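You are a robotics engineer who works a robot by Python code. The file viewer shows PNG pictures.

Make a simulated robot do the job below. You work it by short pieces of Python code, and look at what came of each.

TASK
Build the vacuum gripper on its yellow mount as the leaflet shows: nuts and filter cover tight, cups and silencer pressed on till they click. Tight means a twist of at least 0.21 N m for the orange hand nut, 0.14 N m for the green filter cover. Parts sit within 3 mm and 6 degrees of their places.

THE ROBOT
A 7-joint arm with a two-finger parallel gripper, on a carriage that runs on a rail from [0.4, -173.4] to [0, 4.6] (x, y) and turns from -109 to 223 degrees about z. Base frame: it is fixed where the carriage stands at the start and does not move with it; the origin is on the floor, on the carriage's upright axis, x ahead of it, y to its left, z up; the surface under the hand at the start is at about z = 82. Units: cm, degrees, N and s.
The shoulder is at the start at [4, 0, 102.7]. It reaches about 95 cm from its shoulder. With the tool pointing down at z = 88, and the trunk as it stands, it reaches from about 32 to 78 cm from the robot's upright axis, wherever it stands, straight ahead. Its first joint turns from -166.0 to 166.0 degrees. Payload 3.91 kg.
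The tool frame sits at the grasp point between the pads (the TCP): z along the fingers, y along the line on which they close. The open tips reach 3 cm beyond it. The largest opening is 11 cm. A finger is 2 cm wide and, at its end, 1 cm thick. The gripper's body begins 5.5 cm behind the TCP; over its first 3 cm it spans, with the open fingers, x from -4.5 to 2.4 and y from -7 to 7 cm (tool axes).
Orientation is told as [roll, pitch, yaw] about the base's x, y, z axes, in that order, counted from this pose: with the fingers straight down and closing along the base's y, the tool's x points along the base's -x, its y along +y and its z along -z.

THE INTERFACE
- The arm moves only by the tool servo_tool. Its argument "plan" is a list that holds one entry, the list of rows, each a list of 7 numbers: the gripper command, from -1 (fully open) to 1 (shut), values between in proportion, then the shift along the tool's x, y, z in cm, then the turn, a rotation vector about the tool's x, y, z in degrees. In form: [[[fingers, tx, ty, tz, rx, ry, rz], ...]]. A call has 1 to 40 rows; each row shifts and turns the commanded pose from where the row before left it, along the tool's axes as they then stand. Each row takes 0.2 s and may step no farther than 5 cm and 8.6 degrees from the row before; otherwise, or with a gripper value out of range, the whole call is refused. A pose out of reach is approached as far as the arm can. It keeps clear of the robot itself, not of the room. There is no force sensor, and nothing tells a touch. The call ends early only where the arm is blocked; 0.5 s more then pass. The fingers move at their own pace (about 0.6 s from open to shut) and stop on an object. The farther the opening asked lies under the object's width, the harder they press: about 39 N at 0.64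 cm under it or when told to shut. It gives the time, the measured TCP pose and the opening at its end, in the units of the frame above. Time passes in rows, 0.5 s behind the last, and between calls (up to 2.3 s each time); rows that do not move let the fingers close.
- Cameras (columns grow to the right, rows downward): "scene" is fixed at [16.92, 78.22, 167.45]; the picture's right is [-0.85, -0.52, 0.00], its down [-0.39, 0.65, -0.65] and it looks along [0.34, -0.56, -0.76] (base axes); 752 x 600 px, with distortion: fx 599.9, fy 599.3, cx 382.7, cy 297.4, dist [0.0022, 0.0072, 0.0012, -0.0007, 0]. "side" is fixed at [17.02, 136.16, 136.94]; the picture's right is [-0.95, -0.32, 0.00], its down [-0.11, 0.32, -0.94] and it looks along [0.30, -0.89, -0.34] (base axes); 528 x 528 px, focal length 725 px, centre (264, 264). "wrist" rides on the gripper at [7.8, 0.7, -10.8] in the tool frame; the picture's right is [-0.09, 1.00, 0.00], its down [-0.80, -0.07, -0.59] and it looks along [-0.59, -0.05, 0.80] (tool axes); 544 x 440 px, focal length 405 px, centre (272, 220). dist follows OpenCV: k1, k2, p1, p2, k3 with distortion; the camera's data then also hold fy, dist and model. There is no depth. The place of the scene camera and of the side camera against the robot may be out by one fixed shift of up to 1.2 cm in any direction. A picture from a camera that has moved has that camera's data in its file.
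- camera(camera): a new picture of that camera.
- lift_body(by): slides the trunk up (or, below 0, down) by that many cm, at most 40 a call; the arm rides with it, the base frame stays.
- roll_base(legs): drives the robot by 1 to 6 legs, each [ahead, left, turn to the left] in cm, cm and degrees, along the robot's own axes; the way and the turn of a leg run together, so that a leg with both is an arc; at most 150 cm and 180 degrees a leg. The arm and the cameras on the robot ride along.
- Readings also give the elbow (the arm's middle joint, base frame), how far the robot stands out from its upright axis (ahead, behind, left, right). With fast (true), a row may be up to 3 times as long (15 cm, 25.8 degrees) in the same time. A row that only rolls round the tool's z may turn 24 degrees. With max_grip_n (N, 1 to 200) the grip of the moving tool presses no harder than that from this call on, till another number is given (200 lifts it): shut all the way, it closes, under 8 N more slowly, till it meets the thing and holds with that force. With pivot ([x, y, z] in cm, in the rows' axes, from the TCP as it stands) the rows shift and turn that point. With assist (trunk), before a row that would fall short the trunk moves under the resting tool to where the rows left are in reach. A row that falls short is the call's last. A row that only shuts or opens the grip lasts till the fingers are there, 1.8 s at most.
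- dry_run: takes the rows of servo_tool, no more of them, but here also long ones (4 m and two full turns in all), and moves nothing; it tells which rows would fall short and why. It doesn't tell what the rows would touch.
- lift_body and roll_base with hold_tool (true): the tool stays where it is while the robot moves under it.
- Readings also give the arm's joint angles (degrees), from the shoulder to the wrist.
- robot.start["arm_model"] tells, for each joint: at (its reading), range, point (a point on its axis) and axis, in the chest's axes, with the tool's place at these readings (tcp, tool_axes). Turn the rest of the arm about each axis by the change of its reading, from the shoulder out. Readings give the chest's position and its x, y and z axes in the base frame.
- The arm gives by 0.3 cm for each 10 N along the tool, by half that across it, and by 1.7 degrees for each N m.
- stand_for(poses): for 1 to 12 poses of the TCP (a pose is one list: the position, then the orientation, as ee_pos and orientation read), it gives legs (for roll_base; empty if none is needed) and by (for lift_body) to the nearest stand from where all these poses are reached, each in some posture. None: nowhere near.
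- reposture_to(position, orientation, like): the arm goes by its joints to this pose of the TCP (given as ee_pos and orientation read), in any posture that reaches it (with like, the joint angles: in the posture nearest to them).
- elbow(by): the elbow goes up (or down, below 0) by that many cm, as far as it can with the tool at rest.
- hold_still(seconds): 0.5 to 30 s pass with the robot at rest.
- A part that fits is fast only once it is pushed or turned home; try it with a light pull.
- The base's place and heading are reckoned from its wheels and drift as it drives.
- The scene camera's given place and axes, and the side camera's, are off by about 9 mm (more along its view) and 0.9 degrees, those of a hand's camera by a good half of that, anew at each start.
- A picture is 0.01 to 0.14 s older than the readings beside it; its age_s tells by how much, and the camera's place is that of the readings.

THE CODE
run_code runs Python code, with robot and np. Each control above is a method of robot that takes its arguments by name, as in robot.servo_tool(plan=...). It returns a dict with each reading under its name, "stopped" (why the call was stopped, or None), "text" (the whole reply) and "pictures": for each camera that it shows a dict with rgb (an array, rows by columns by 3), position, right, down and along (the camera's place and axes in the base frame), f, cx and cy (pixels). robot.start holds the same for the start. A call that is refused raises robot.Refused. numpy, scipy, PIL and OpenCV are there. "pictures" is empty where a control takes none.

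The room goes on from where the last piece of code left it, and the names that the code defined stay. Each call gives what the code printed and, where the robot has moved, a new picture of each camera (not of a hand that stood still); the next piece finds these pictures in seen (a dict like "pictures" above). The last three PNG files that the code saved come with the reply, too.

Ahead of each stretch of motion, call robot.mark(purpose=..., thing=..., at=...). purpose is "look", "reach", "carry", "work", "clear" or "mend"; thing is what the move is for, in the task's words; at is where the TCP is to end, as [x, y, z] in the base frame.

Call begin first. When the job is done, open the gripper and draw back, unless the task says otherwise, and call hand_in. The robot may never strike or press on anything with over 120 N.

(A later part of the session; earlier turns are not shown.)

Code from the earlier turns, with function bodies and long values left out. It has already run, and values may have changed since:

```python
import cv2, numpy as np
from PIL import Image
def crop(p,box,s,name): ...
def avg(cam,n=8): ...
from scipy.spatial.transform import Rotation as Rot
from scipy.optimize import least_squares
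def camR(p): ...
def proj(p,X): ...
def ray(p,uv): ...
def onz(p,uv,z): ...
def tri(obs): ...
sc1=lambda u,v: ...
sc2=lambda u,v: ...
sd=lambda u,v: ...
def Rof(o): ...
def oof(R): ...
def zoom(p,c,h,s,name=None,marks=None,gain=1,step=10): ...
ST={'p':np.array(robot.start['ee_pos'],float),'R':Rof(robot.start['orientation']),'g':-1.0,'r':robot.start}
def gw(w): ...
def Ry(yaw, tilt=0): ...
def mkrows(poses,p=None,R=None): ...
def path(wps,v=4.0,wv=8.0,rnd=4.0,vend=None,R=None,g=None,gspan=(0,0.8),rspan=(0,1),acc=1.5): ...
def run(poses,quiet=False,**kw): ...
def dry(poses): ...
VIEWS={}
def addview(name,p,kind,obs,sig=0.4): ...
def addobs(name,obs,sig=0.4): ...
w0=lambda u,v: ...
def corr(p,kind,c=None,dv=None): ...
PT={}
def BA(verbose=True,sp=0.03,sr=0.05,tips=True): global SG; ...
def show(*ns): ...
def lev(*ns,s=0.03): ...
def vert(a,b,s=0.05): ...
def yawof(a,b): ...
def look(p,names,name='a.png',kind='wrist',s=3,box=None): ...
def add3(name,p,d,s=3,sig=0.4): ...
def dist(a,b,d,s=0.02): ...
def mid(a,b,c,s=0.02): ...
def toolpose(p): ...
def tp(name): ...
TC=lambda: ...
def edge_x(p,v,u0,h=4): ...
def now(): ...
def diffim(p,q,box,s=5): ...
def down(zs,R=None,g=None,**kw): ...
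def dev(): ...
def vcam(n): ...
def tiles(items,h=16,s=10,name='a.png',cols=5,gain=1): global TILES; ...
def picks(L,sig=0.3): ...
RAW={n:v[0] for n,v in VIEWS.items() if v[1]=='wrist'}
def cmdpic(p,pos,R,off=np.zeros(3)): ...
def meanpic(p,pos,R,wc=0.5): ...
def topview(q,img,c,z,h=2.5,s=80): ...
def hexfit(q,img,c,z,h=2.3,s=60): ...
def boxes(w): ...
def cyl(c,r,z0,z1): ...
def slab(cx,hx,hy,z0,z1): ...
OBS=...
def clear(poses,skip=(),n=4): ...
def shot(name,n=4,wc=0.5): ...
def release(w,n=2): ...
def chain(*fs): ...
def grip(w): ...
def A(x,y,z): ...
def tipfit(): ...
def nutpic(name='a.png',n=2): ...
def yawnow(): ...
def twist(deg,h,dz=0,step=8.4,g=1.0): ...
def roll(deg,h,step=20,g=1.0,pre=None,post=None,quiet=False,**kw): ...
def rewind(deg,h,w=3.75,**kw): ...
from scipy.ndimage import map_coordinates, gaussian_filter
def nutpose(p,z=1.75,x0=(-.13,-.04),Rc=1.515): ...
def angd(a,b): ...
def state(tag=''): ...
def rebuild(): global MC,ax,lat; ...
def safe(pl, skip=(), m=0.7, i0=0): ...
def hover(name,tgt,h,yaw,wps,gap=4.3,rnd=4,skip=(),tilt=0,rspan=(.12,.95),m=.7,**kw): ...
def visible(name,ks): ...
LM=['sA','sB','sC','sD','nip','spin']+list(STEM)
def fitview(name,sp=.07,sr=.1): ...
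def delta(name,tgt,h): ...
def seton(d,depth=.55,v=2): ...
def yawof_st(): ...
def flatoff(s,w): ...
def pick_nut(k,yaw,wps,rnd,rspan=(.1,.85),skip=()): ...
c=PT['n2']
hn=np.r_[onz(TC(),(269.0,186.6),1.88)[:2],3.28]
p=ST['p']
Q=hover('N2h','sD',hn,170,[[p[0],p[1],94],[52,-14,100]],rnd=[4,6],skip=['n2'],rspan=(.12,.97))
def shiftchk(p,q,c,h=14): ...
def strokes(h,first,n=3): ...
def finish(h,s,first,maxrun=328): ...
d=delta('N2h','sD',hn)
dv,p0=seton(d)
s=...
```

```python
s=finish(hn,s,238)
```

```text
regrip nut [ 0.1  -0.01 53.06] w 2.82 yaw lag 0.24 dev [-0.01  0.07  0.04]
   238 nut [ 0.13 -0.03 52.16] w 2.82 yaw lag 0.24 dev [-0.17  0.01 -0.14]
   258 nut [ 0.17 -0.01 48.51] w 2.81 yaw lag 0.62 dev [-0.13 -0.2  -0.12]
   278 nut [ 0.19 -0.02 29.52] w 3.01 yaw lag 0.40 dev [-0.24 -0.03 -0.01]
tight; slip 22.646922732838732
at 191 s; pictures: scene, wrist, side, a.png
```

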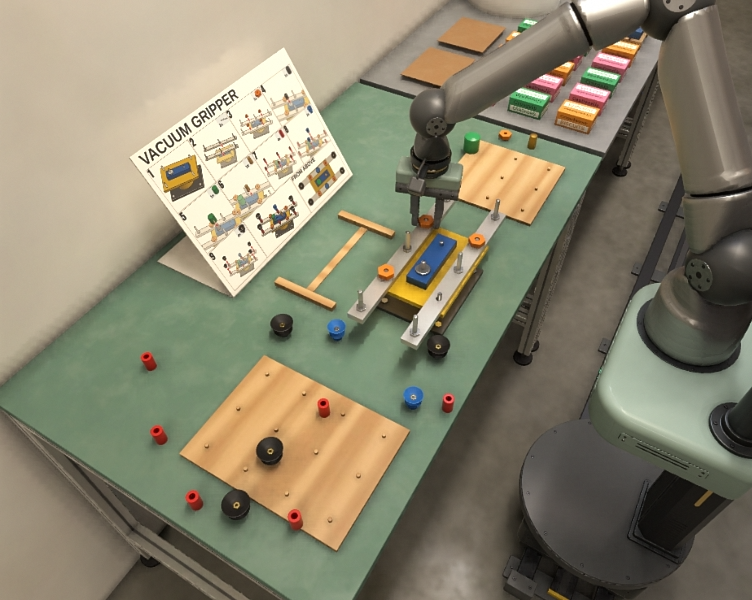

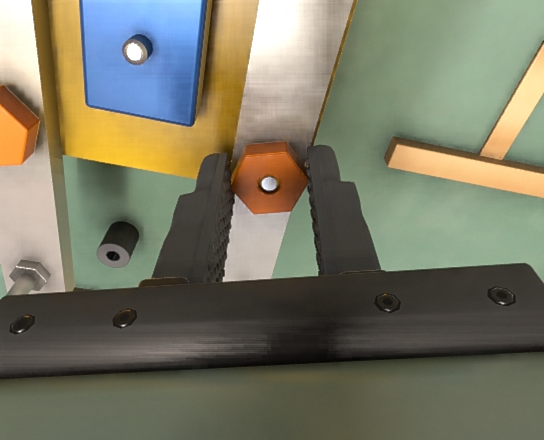

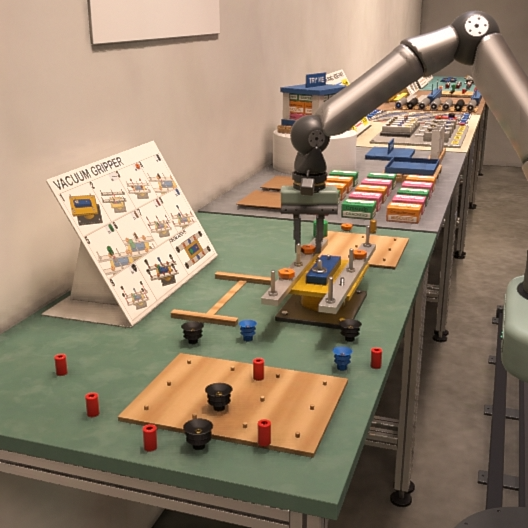

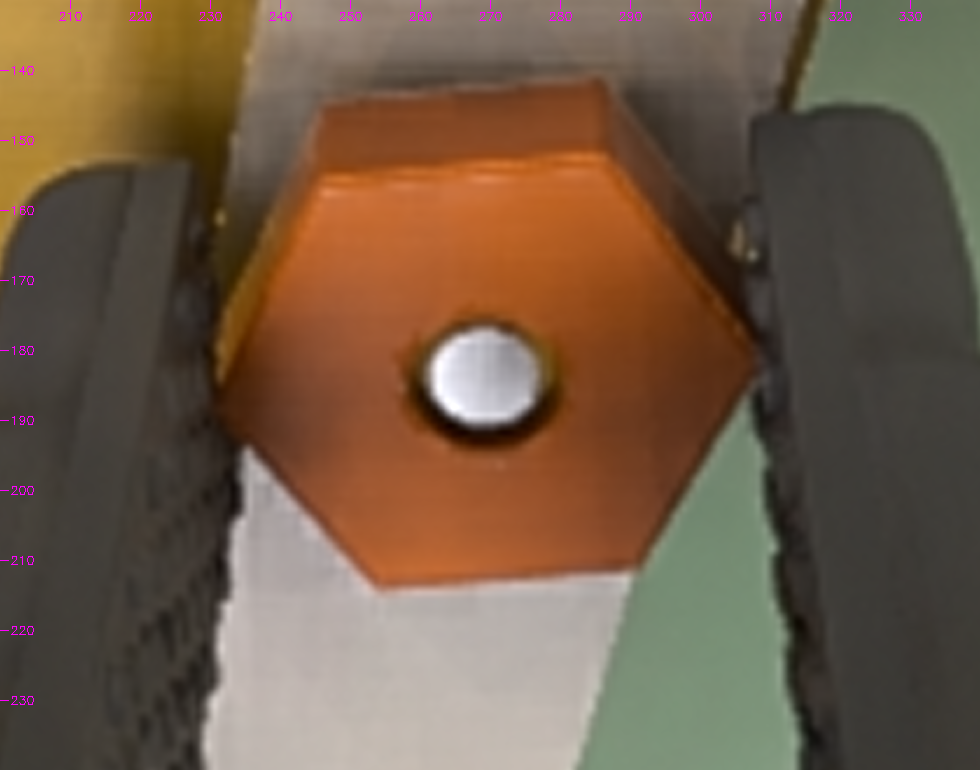

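```python
Qd=shot('N2t'); addview('N2t',Qd,'wrist',{})
OBS['n2']=cyl(PT['sD'],1.55,90,91.4)
robot.mark(purpose='clear',thing='orange hand nut',at=[52.8,2.1,99.5])
run(release(3.9,1),quiet=True); state('released')
p=ST['p']; c=PT['n3']
hn,s0=pick_nut('n3',91,[[p[0],p[1],99.8],[54,-14,99.5],A(c[0],c[1],94)],[2.5,5,4],skip=['n2'],rspan=(.06,.88))
```

```text
released nut [ 0.12 -0.01 28.89] w 3.88 yaw lag -0.15 dev [-0.27  0.19 -0.04]
28 rows [('sil', (1.91, 2)), ('FR', (2.2, 0)), ('block', (6.1, 1)), ('cover', (6.32, 1))] every row is in reach
t 199.1 pos [54.33, -43.13, 85.04] ori [0.0, -0.2, 91.1] w 2.78 err [-0.05 -0.1  -0.06] [0.2 0.  0.1] J [-110.2, -74.2, -112.1, 65.5, -65.8, 77.5, -101.3] chest 102.7  
  at [ 54.22 -43.06  85.11] dev [-0.31  0.11  0.01] rot [0.02 0.06 0.18]
zt 1.8730265814569549 nut [-0.14 -0.04  7.35]
at 199 s; pictures: scene, wrist, side, a.png
```

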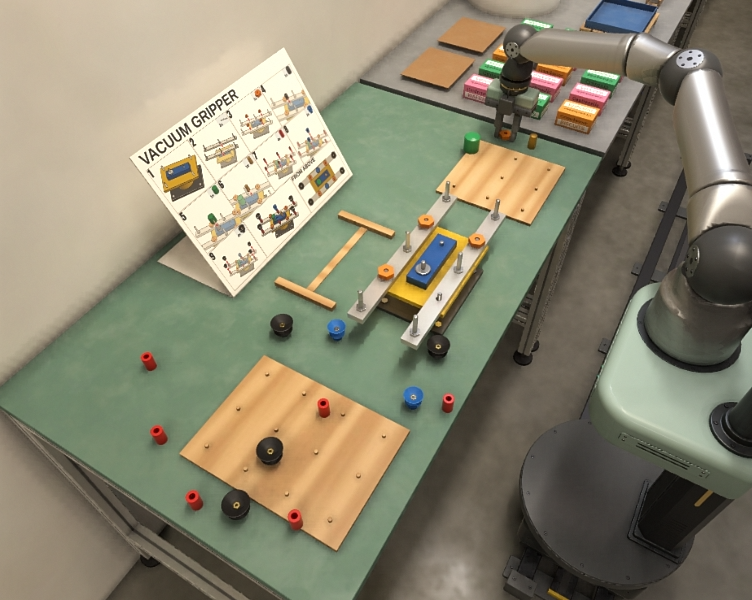

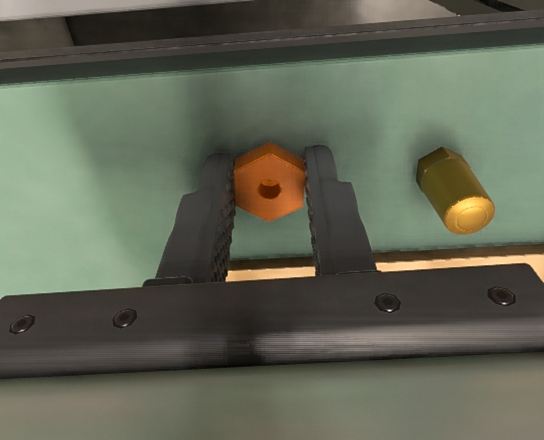

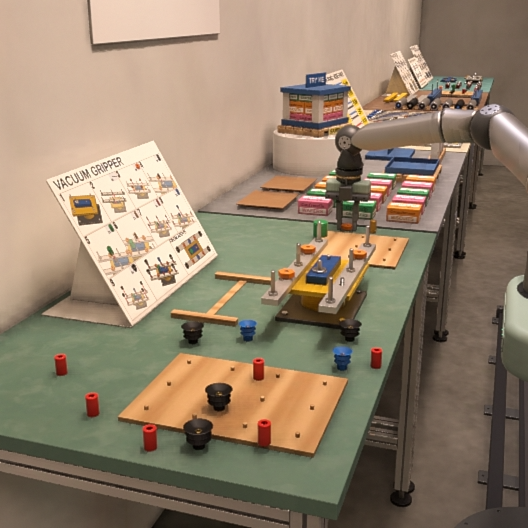

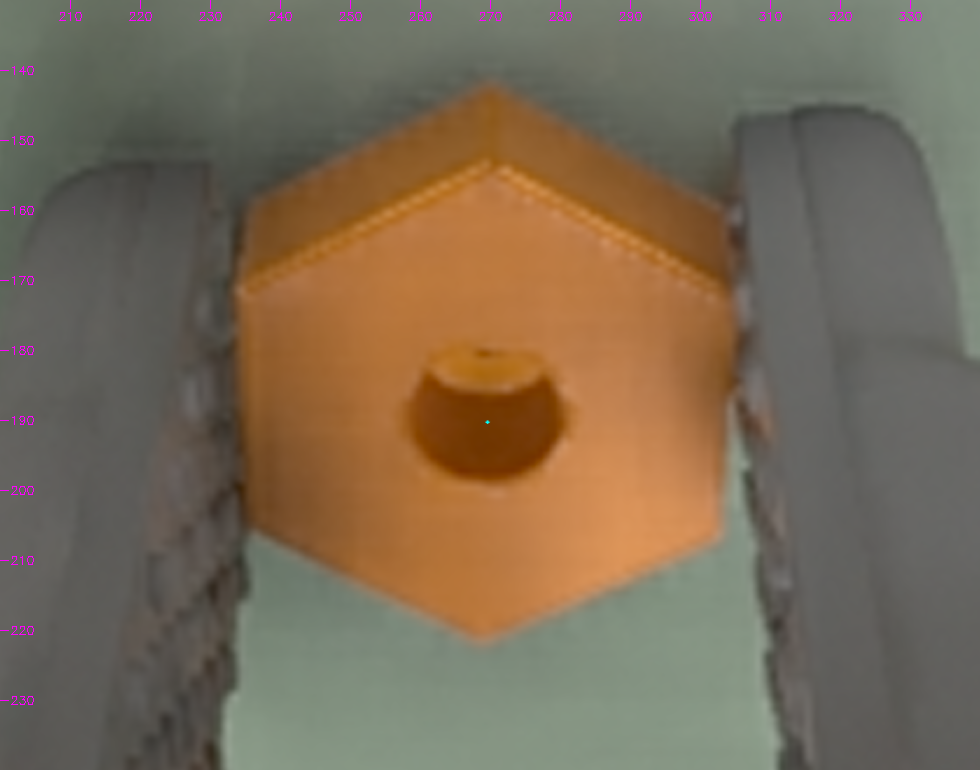

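```python
OFF=np.array([0.02,-0.10,0.0])
addview('n3g',meanpic(RAW['n3g'],ST['p'],ST['R']),'wrist',{})
hn=np.r_[onz(TC(),(269.6,189.2),1.85)[:2],3.25]; print(hn)
robot.mark(purpose='carry',thing='orange hand nut',at=[42.3,17,93.8])
p=ST['p']; Q=hover('N3h','sB',hn,185,[[p[0],p[1],93],[49,-18,100.3],[44,8,100.3]],rnd=[4,8,5],skip=['n3'],rspan=(.1,.97))
tiles(visible('N3h',LM)+[('n3g','sil'),('N2t','fil'),('N2h','fil')],h=20,s=8)
```

```text
[-0.08 -0.04  3.25]
21 rows [('NM', (2.26, 0)), ('sil', (3.17, 2)), ('NR', (3.55, 0)), ('FR', (4.58, 1))] every row is in reach
t 203.7 pos [42.27, 17.14, 98.6] ori [0.0, 0.2, -174.9] w 2.8 err [-0.11  0.06 -0.3 ] [ 0.02 -0.2   0.1 ] J [-140.5, -53.5, -86.7, 117.4, -55.8, 76.5, -110.2] chest 102.66  
  at [42.28 16.86 98.75] dev [-0.12 -0.12 -0.14] rot [-0.09 -0.26  0.17]
at 204 s; pictures: scene, wrist, side, a.png
```

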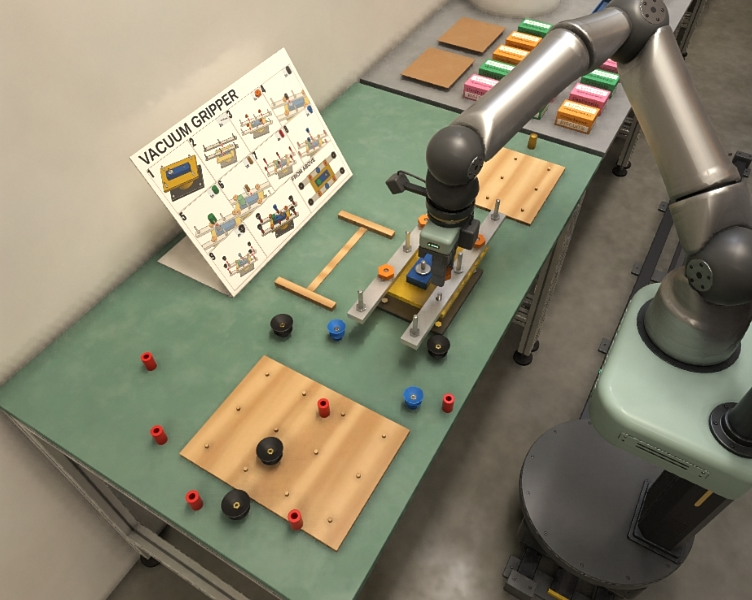

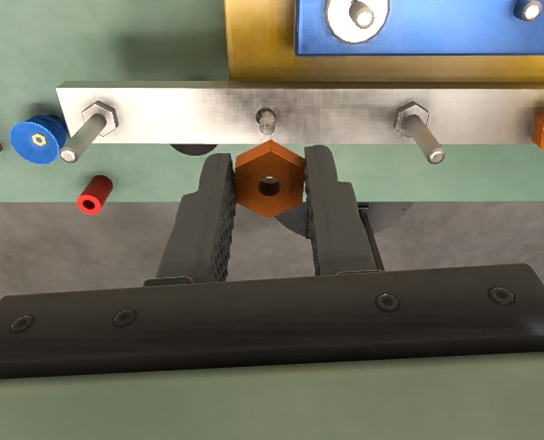

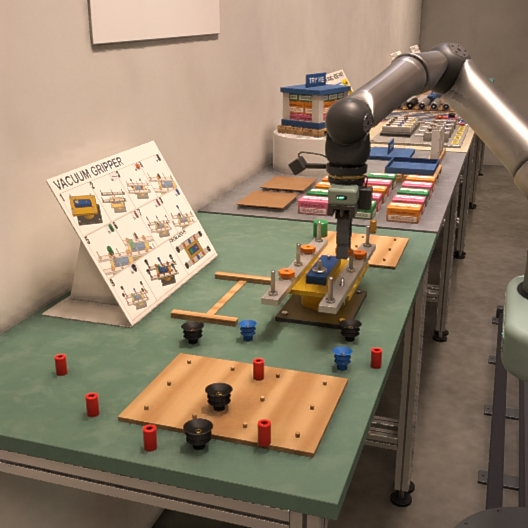

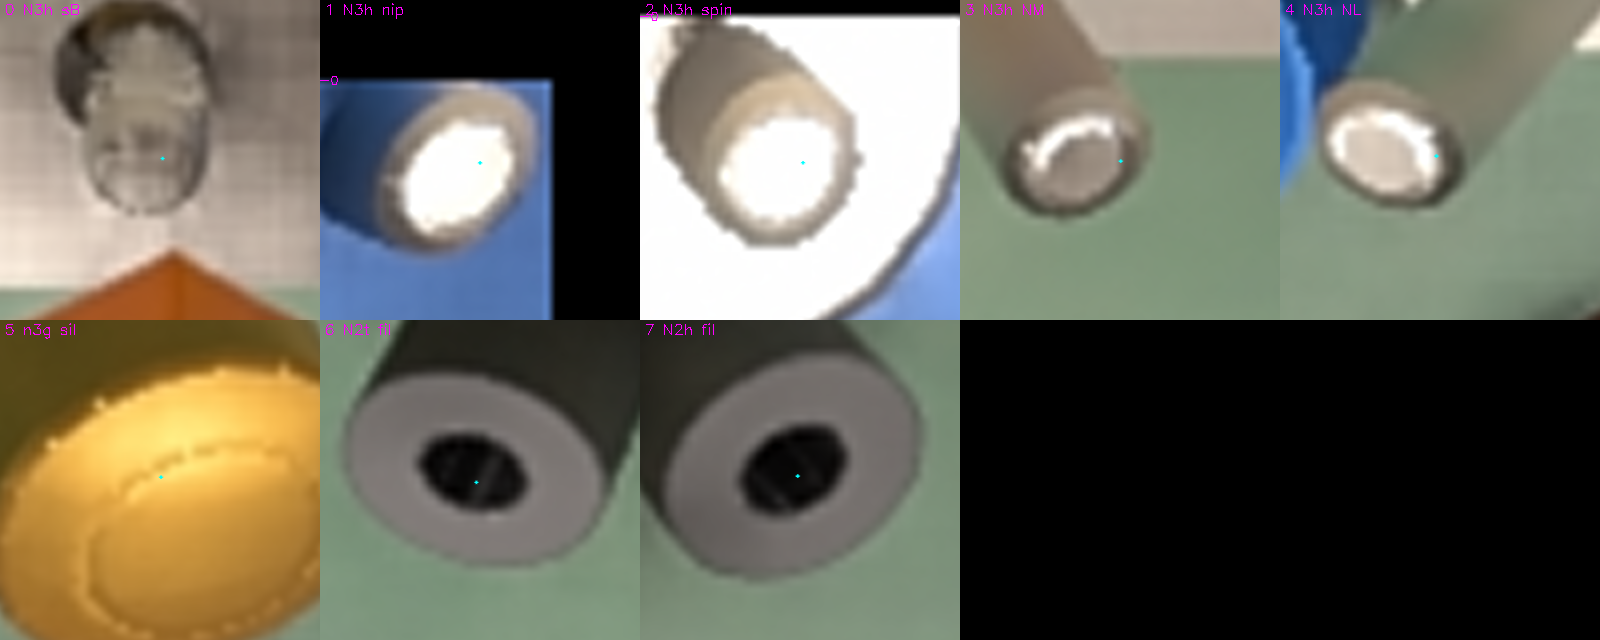

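```python
picks([(146,167),(457,177),(780,170),(474,472),(794,470),(210,538)],.4)
Image.fromarray(diffim(RAW['n3g'],RAW['N3h'],((270,185),(50,55)),7)).save('a.png')
print(nutpose(RAW['n3g'],1.85),nutpose(RAW['N3h'],1.85)); fitview('N3h')
```

```text
[-0.13 -0.04  7.32] [ 0.04 -0.04  7.12]
dv [ 0.03 -0.09 -0.01 -0.03 -0.04  0.05] res {'sB': [-0.1, -0.1], 'nip': [-0.0, -0.3], 'spin': [0.2, 0.4]}
at 204 s; pictures: a.png
```

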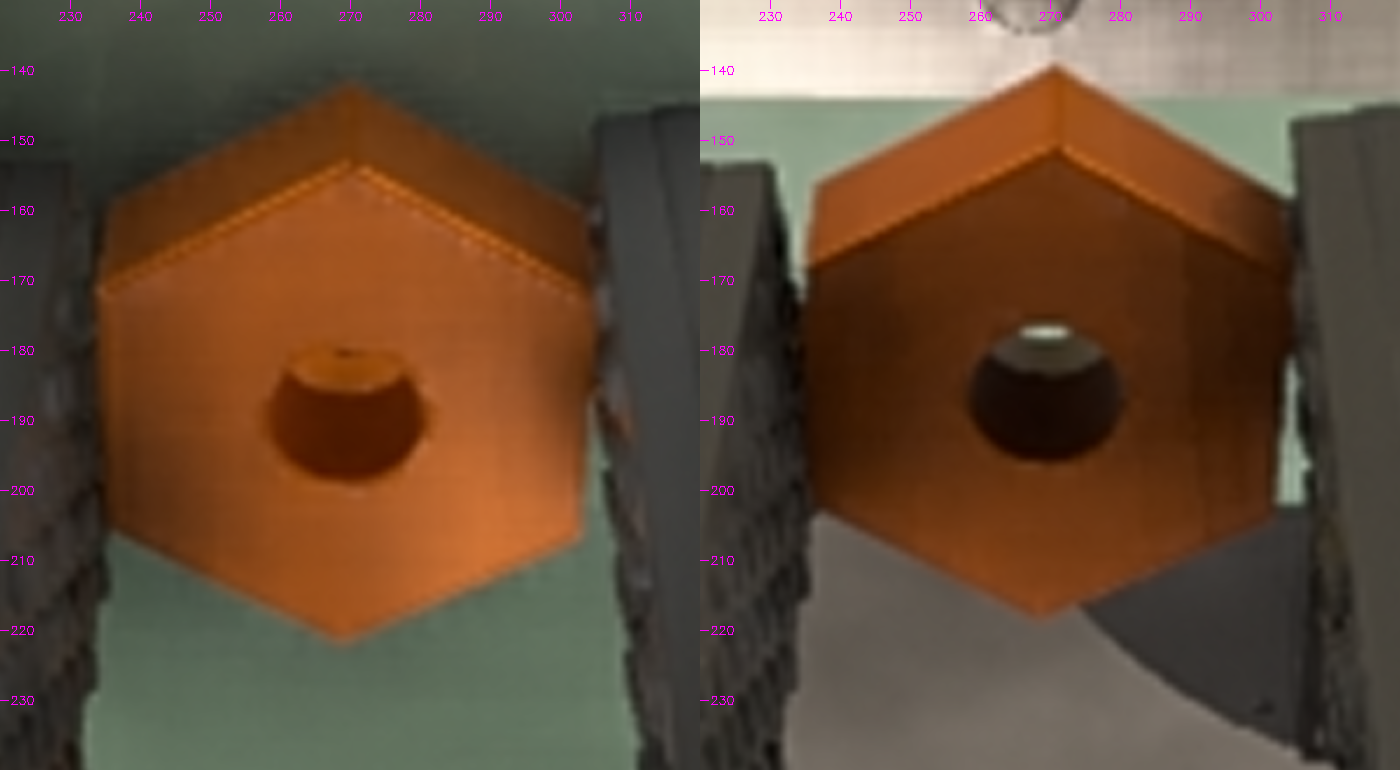

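```python
def edgepts(p,X,N,half=2.5):
    """X: 3D points, N: 3D outward offsets (tool frame); subpixel strongest edge along the image normal"""
    cam=TC(); u=proj(cam,X); n=proj(cam,X+.05*N)-u; n/=np.linalg.norm(n,axis=1)[:,None]; t=np.arange(-half-1,half+1.01,.25)
    S=u[:,None]+n[:,None]*t[None,:,None]-.5
    v=np.array([map_coordinates(p['f32'][:,:,c],[S[...,1],S[...,0]],order=3) for c in range(3)])
    g=np.linalg.norm(v[...,4:]-v[...,:-4],axis=0); i=g.argmax(1).clip(1,g.shape[1]-2); k=np.arange(len(i))
    a,b,c=g[k,i-1],g[k,i],g[k,i+1]; o=t[2:-2][i]+.25*np.clip(.5*(a-c)/(a-2*b+c-1e-9),-1,1)
    return u+n*o[:,None],n,b
def hexmodel(x,Rc=1.515,hh=1.0):
    Aa=np.radians(x[3]+60*np.arange(7)); C=np.c_[np.cos(Aa),np.sin(Aa)]*Rc; t=np.linspace(.15,.75,12); X=[];N=[]
    for e,z,tt in((0,hh,t),(5,hh,1-t),(2,0,1-t),(3,0,t)):
        X.append(np.c_[C[e]*(1-tt)[:,None]+C[e+1]*tt[:,None],np.full(len(t),z)]); n=C[e]+C[e+1]; N.append(np.tile(np.r_[n/np.linalg.norm(n),0],(len(t),1)))
    T=Rot.from_euler('y',x[4],degrees=True).as_matrix()
    return np.vstack(X)@T.T+x[:3],np.vstack(N)@T.T
for nm,x0 in(('n3g',-.08),('N3h',.04)):
    for z in(1.85,):
        x=np.array([x0,-.04,z,7.3,0.])
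        for it in range(3):
            U,n,b=edgepts(RAW[nm],*hexmodel(x))
            s=least_squares(lambda y:((proj(TC(),hexmodel(np.r_[y,0])[0])-U)*n).sum(1),x[:4],loss='soft_l1',f_scale=.3); x=np.r_[s.x,0]
        print(nm,x,np.abs(s.fun).mean())
a,b=tp('N3h'); D=avg('side',6); S=avg('scene',6)
mk=[a+b@np.array([x,-.04,z]) for x,z in((-1.59,1.85),(-1.59,2.85),(1.43,1.85),(1.43,2.85))]+[a+b@np.array([x,-1.4-.5,2.9]) for x in(-.83,1.05)]
Image.fromarray(np.hstack([zoom(D,proj(corr(D,'side'),a+b@[0,0,2.5])[0],(16,16),24,marks=proj(corr(D,'side'),mk),gain=1.5),zoom(S,proj(corr(S,'scene'),a+b@[0,0,2.5])[0],(16,16),24,marks=proj(corr(S,'scene'),mk),gain=1.5)])).save('a.png')
```

```text
n3g [ 0.03 -0.02  1.62  5.36  0.  ] 0.203805924684875
N3h [ 0.02 -0.03  1.86  6.04  0.  ] 0.23791740535190406
at 204 s; pictures: a.png
```

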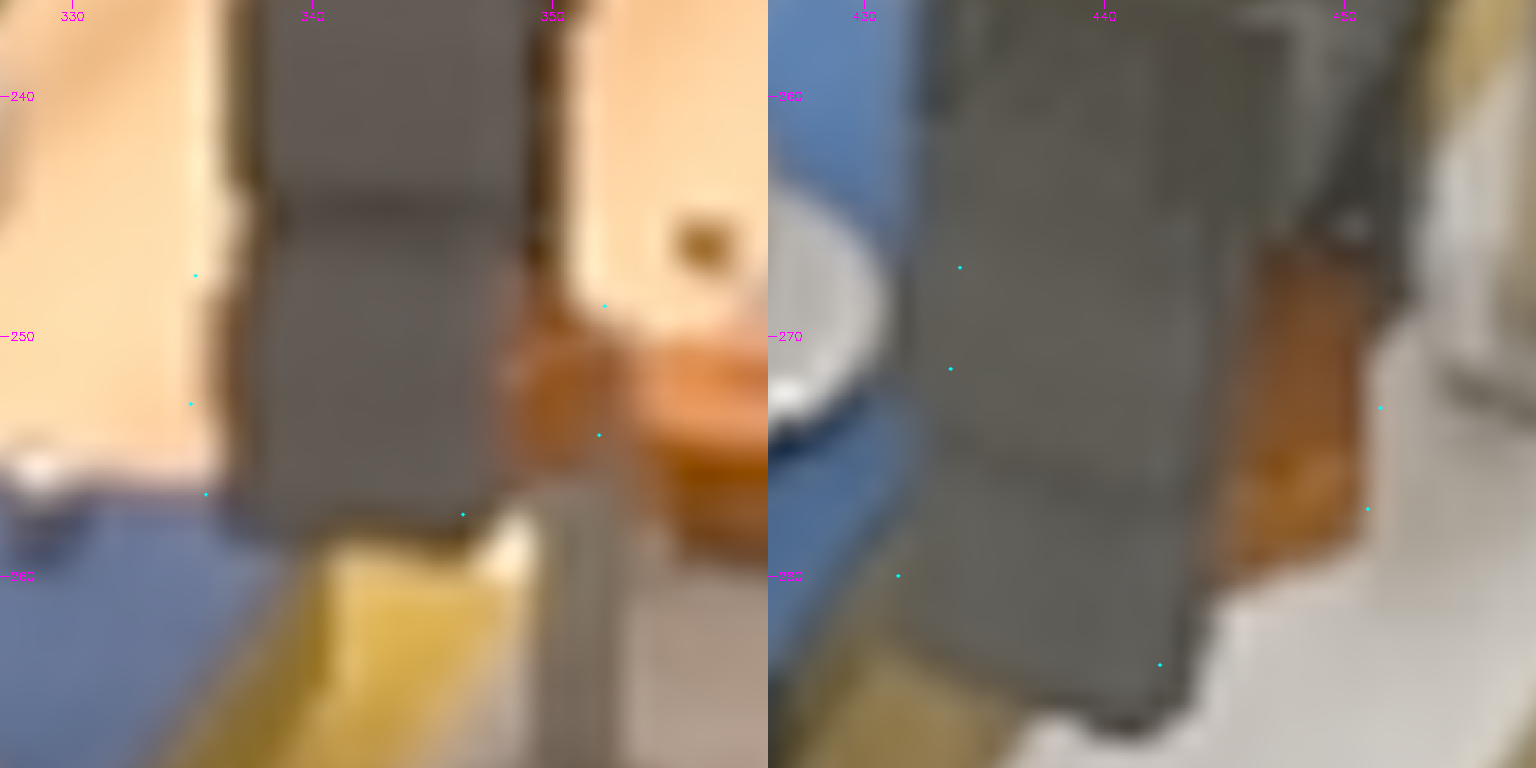

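```python
hn=np.array([-.07,-.04,3.49]); d=delta('N3h','sB',hn)
def rewind(deg,h,w=3.75,dz=0,**kw):
    return roll(-deg,h,step=24,g=gw(w),pre=[(gw(w),0)],post=[(gw(w),dz),(1.0,0)],**kw)
def strokes(h,first,n=3,dz=0):
    roll(first,h,step=21,pre=[(1,.3),(1,.25)],quiet=True); P,s,ye=state(first); tot=first
    for k in range(n):
        X=315-flatoff(s,ST['r']['width']); rewind(X,h,dz=dz if k==0 else 0,quiet=True); w=ST['r']['width']; roll(X,h,step=22,pre=[(1,.06)],quiet=True); tot+=X
        P,s,ye=state(round(tot)); print('   grip w',w,ST['r']['joint angles'])
        if ye>.55 or ST['r']['stopped']: break
    return tot,P,s
dv,p0=seton(d)
if dv[2]<.3:
    robot.mark(purpose='work',thing='orange hand nut',at=[42.3,17,93.3])
    tot,P,s=strokes(hn,285,dz=.22); zoom(P,(270,185),(70,55),7,'a.png')
```

```text
delta [-0.    0.16 -3.98]
t 205.4 pos [42.17, 17.13, 94.23] ori [0.0, 0.1, -174.9] w 2.8 err [-0.21 -0.11 -0.14] [ 0.01 -0.1   0.1 ] J [-142.7, -55.7, -92.1, 119.9, -60.3, 72.0, -107.9] chest 102.66  
  at [42.4  17.11 94.17] dev [ 0.   -0.03 -0.2 ] rot [ 0.01 -0.26  0.03]
   285 nut [ 0.1  -0.04  7.03] w 2.8 yaw lag -0.14 dev [ 0.05 -0.13  0.08]
   600 nut [-0.2  -0.07 21.11] w 2.8 yaw lag 0.09 dev [ 0.07 -0.04 -0.01]
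   grip w 2.81 [-155.8, -28.7, -121.4, 120.1, -32.5, 49.0, 153.7]
   917 nut [-0.15 -0.03 37.75] w 2.81 yaw lag 0.20 dev [ 0.03 -0.11 -0.15]
   grip w 2.81 [-156.2, -28.6, -121.8, 120.1, -32.7, 48.9, 153.8]
   1232 nut [-0.08 -0.04 52.36] w 2.81 yaw lag 0.22 dev [ 0.04 -0.11 -0.1 ]
   grip w 2.81 [-156.1, -28.5, -121.8, 120.2, -32.4, 48.9, 153.5]
at 235 s; pictures: scene, wrist, side, a.png
```

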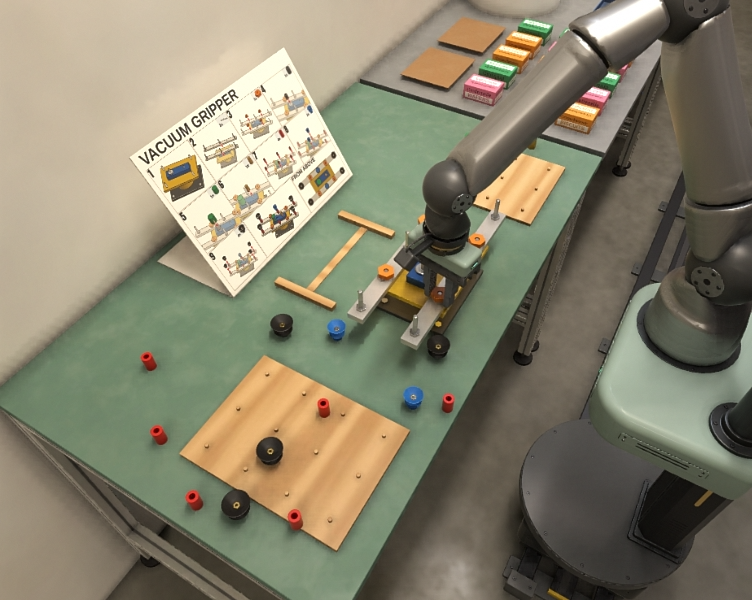

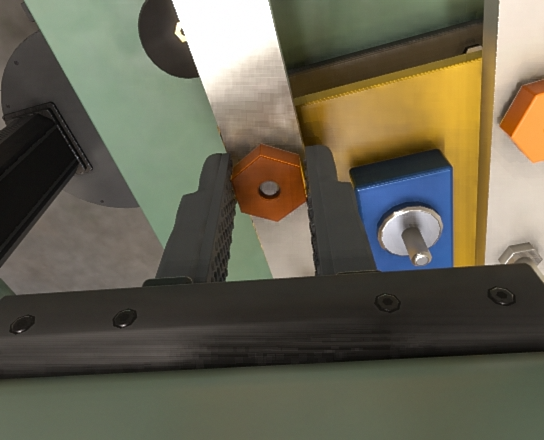

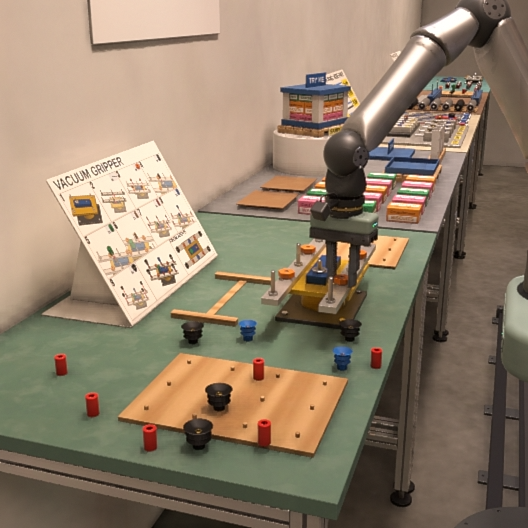

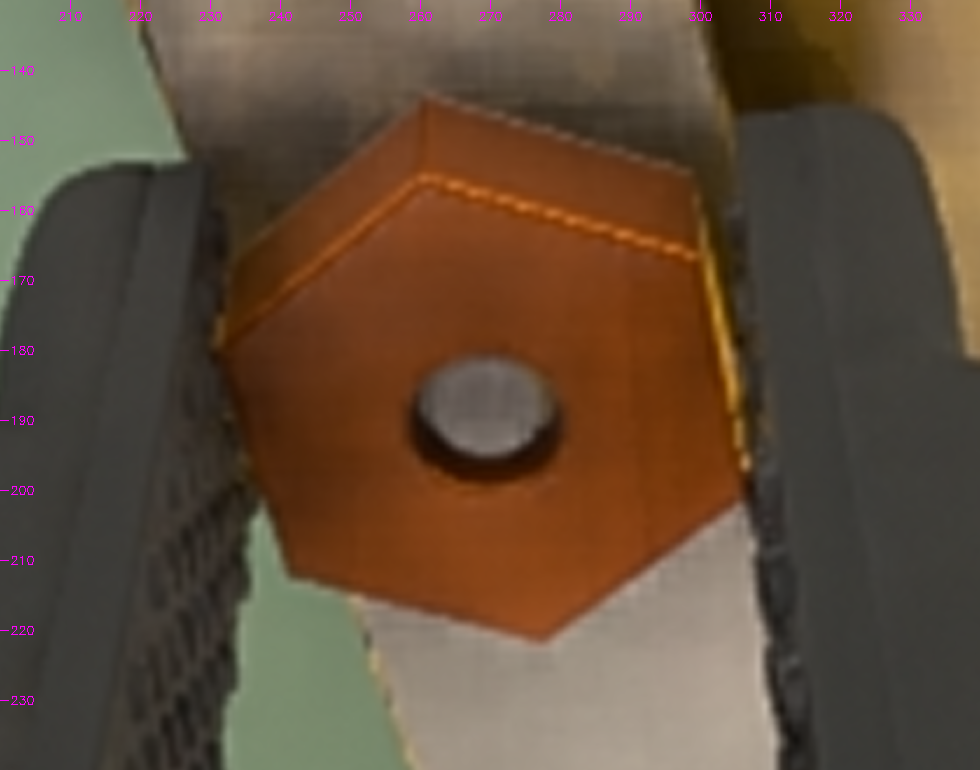

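```python
s=finish(hn,s,243)
OBS['n3']=cyl(PT['sB'],1.55,90,91.4)
Qd=shot('N3t'); addview('N3t',Qd,'wrist',{})
for n in list(VIEWS):
    if not VIEWS[n][2] and n!='N3t': del VIEWS[n]
for n in('N2h','N2t'):
    print(n,onz(vcam(n),VIEWS[n][2]['fil'][0],PT['fil'][2]))
print(PT['fil'],tri([(vcam(n),VIEWS[n][2]['fil'][0]) for n in('N2h','N2t','W0','sc')]))
c=PT['fil']
for yw in range(-100,130,15): print(yw,clear([(np.r_[c[:2],z],Ry(yw),gw(3.6)) for z in(85.9,88,90,92,94)],skip=['fil'],n=3))
```

```text
regrip nut [-0.12 -0.06  8.09] w 2.82 yaw lag 0.19 dev [ 0.09 -0.04 -0.18]
   243 nut [ 0.01 -0.03  4.81] w 2.82 yaw lag 0.67 dev [-0.01 -0.12 -0.07]
   263 nut [ 0.   -0.06 42.26] w 3.0 yaw lag 0.26 dev [-0.04 -0.14 -0.18]
tight; slip 22.553592082151027
N2h [44.51 -9.97 84.41]
N2t [44.42 -9.89 84.41]
[ 44.44 -10.    84.41] (array([44.45, -9.98, 84.37]), [array([-0. ,  0.5]), array([0.6, 0.7]), array([0., 0.]), array([0. , 0.3])])
-100 [('NR', (0.24, 4)), ('barN', (0.49, 3)), ('barF', (1.67, 4))]
-85 [('NR', (0.83, 4)), ('barN', (1.19, 1)), ('barF', (1.74, 4))]
-70 [('NR', (1.19, 4)), ('barN', (1.4, 4)), ('barF', (1.82, 4))]
-55 [('NR', (1.27, 4)), ('barN', (1.4, 4)), ('barF', (1.62, 4))]
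-40 [('barN', (0.91, 2)), ('NR', (1.08, 4)), ('barF', (1.86, 4))]
-25 [('barN', (0.38, 0)), ('NR', (0.61, 4)), ('barF', (2.59, 4))]
-10 [('barN', (0.0, 2)), ('NR', (0.0, 4)), ('barF', (3.05, 5))]
5 [('barN', (0.0, 2)), ('NR', (0.0, 4)), ('barF', (3.17, 5))]
20 [('barN', (0.0, 2)), ('NR', (0.0, 4)), ('barF', (3.27, 5))]
35 [('barN', (0.0, 2)), ('NR', (0.0, 4)), ('barF', (3.03, 5))]
50 [('barN', (0.0, 2)), ('NR', (0.0, 4)), ('barF', (3.23, 5))]
65 [('barN', (0.0, 2)), ('NR', (0.0, 4)), ('barF', (2.75, 4))]
80 [('NR', (0.24, 4)), ('barN', (0.49, 2)), ('barF', (1.67, 4))]
95 [('NR', (0.0, 5)), ('barN', (1.19, 0)), ('barF', (1.74, 4))]
110 [('NR', (0.0, 5)), ('barN', (1.4, 4)), ('barF', (1.82, 4))]
125 [('NR', (0.0, 5)), ('barN', (1.4, 4)), ('barF', (1.62, 4))]
at 244 s; pictures: scene, wrist, side, a.png
```

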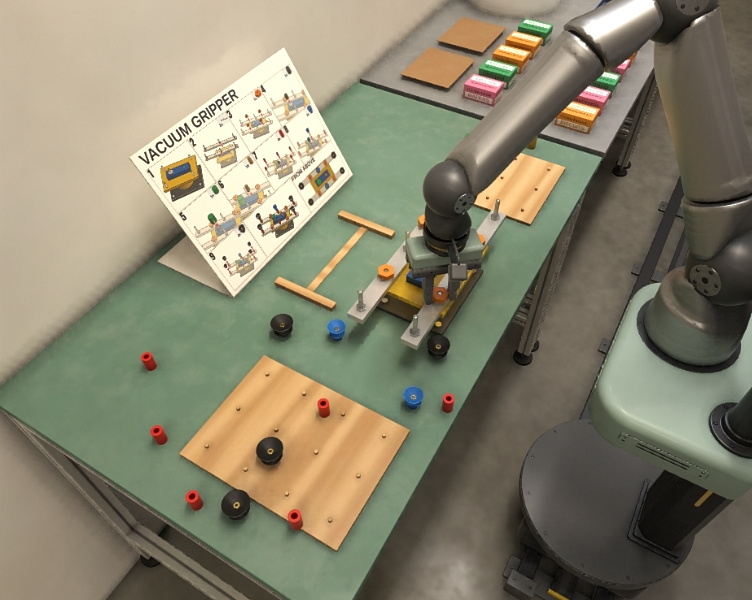

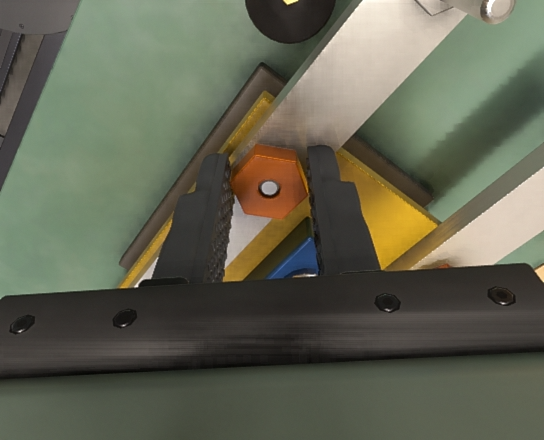

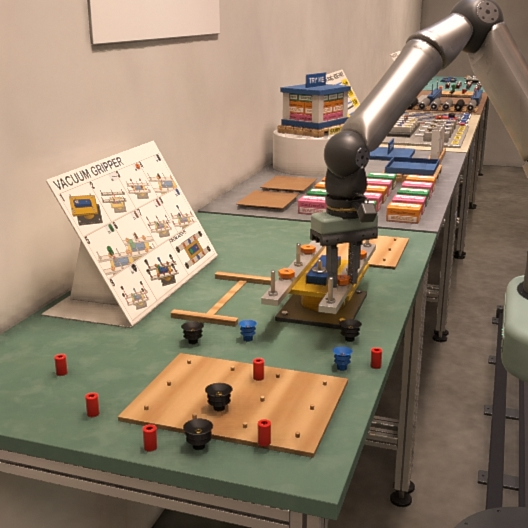

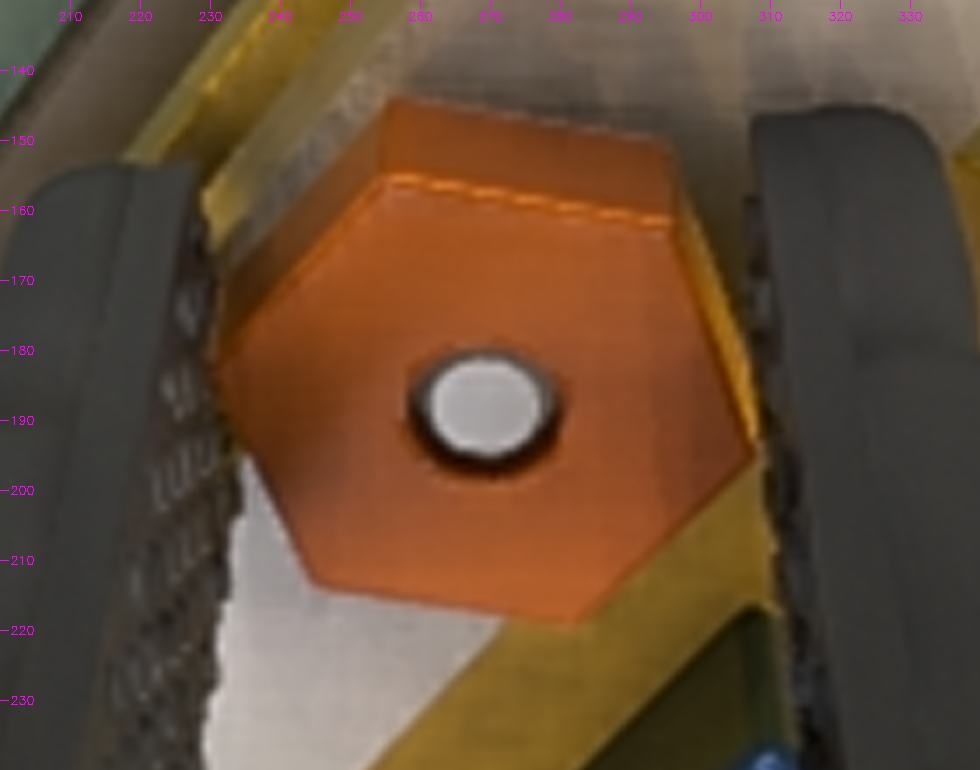

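```python
robot.mark(purpose='clear',thing='orange hand nut',at=[42.3,17,99.5])
run(release(3.9,1),quiet=True); state('released')
p=ST['p']; c=np.array([44.45,-9.98,84.38]); PT['fil']=c
pl=chain(lambda:path([[p[0],p[1],99.6],[46,3,99.6],A(c[0]+.15,c[1]-.3,98.5),A(c[0],c[1],93),A(c[0],c[1],85.85)],R=Ry(-61),g=gw(3.5),gspan=(.2,.5),rspan=(.1,.6),rnd=[2.5,5,2.5,2],v=3.5),lambda:grip(2.3))
safe(pl,['fil','n3'],i0=2,m=.9)
robot.mark(purpose='reach',thing='filter',at=[c[0],c[1],85.85])
run(pl,max_grip_n=20); dev(); Q=shot('Fg'); a,b=toolpose(Q); zt=a[2]-c[2]; print(zt)
zoom(Q,(270,185),(70,55),7,'a.png',marks=proj(TC(),[0,-.04,zt]),gain=1.8)
```

```text
released nut [ 0.07 -0.11 45.26] w 3.9 yaw lag 0.14 dev [-0.03  0.04 -0.03]
18 rows [('barN', (0.92, 2)), ('NR', (1.16, 4)), ('barF', (1.66, 4)), ('NM', (2.15, 1))] every row is in reach
t 248.9 pos [44.43, -9.91, 85.6] ori [0.1, 0.1, -60.8] w 2.02 err [ 0.   -0.03 -0.25] [ 0.14 -0.04  0.2 ] J [-121.7, -38.9, -125.7, 123.5, -48.7, 42.7, 89.9] chest 102.7  
  at [44.45 -9.98 85.63] dev [-0.   -0.   -0.22] rot [0.17 0.02 0.07]
1.3590599114597097
at 249 s; pictures: scene, wrist, side, a.png
```

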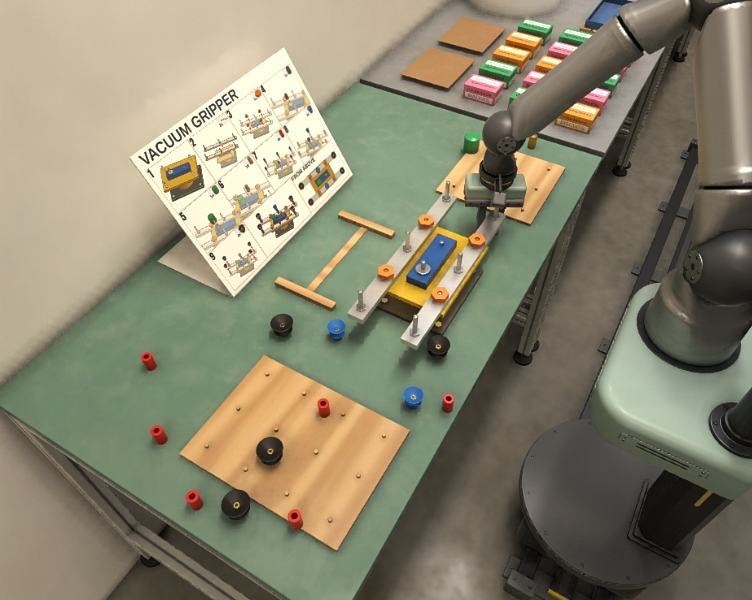

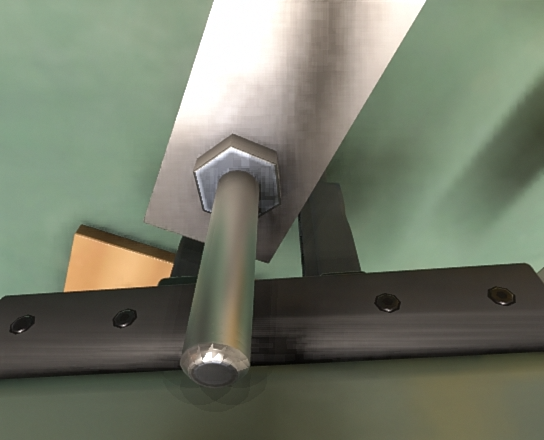

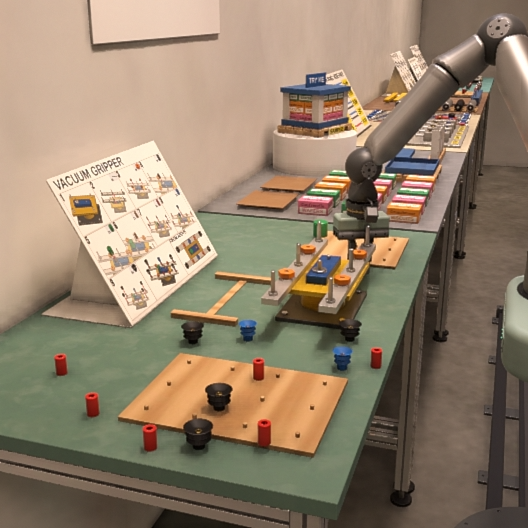

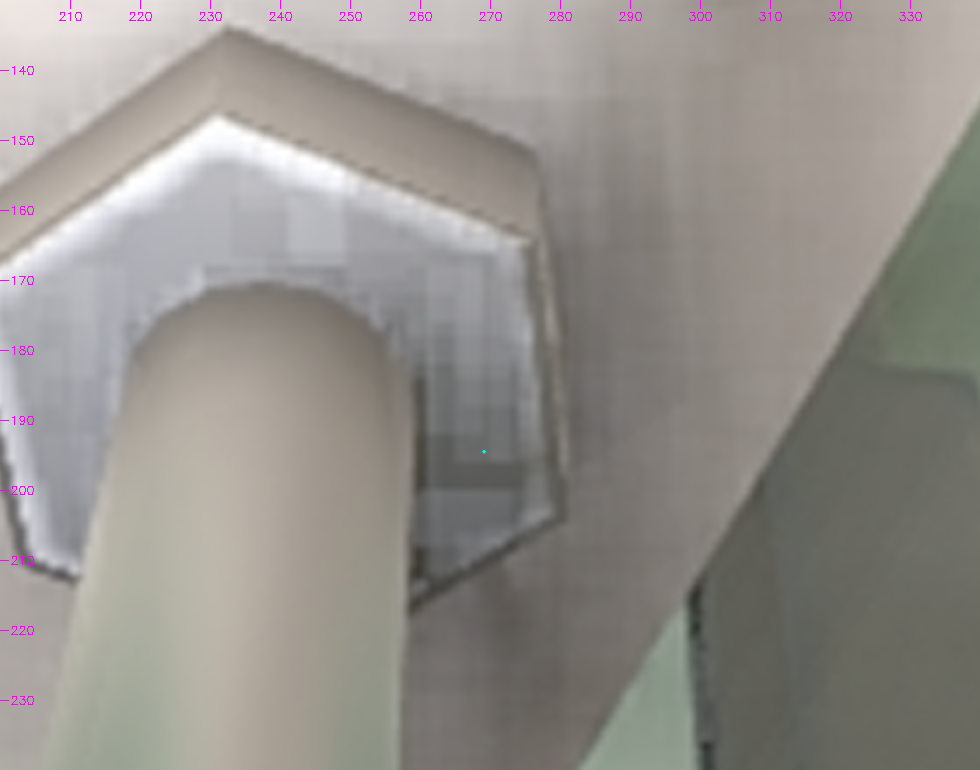

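```python
addview('Fg',Q,'wrist',{})
hf=np.array([0,-.04,3.88])
robot.mark(purpose='carry',thing='filter',at=[47.5,13.1,95.1])
p=ST['p']; Q=hover('Fh','spin',hf,-10,[[p[0],p[1],94],[p[0]+.3,p[1]-.2,100.2],[47,3,100.4]],gap=3.4,rnd=[2,3,4],skip=['fil'],rspan=(.42,.98),m=.8)
tiles(visible('Fh',LM)+[('Fg','NR')]); zoom(Q,(270,165),(60,70),7,'b.png',marks=proj(TC(),[0,-.04,1.38]),gain=1.8)
```

```text
13 rows [('barN', (1.05, 2)), ('NR', (1.16, 4)), ('FR', (2.63, 4)), ('barF', (2.82, 4))] every row is in reach
t 251.9 pos [47.57, 13.34, 99.98] ori [0.1, 0.0, -10.0] w 2.01 err [ 0.06  0.06 -0.15] [ 0.1  -0.02 -0.  ] J [-140.7, -37.1, -104.0, 109.5, -39.8, 66.0, 61.9] chest 102.65  
  at [ 47.55  13.23 100.09] dev [ 0.02  0.05 -0.03] rot [0.19 0.07 0.15]
at 252 s; pictures: scene, wrist, side, a.png, b.png
```

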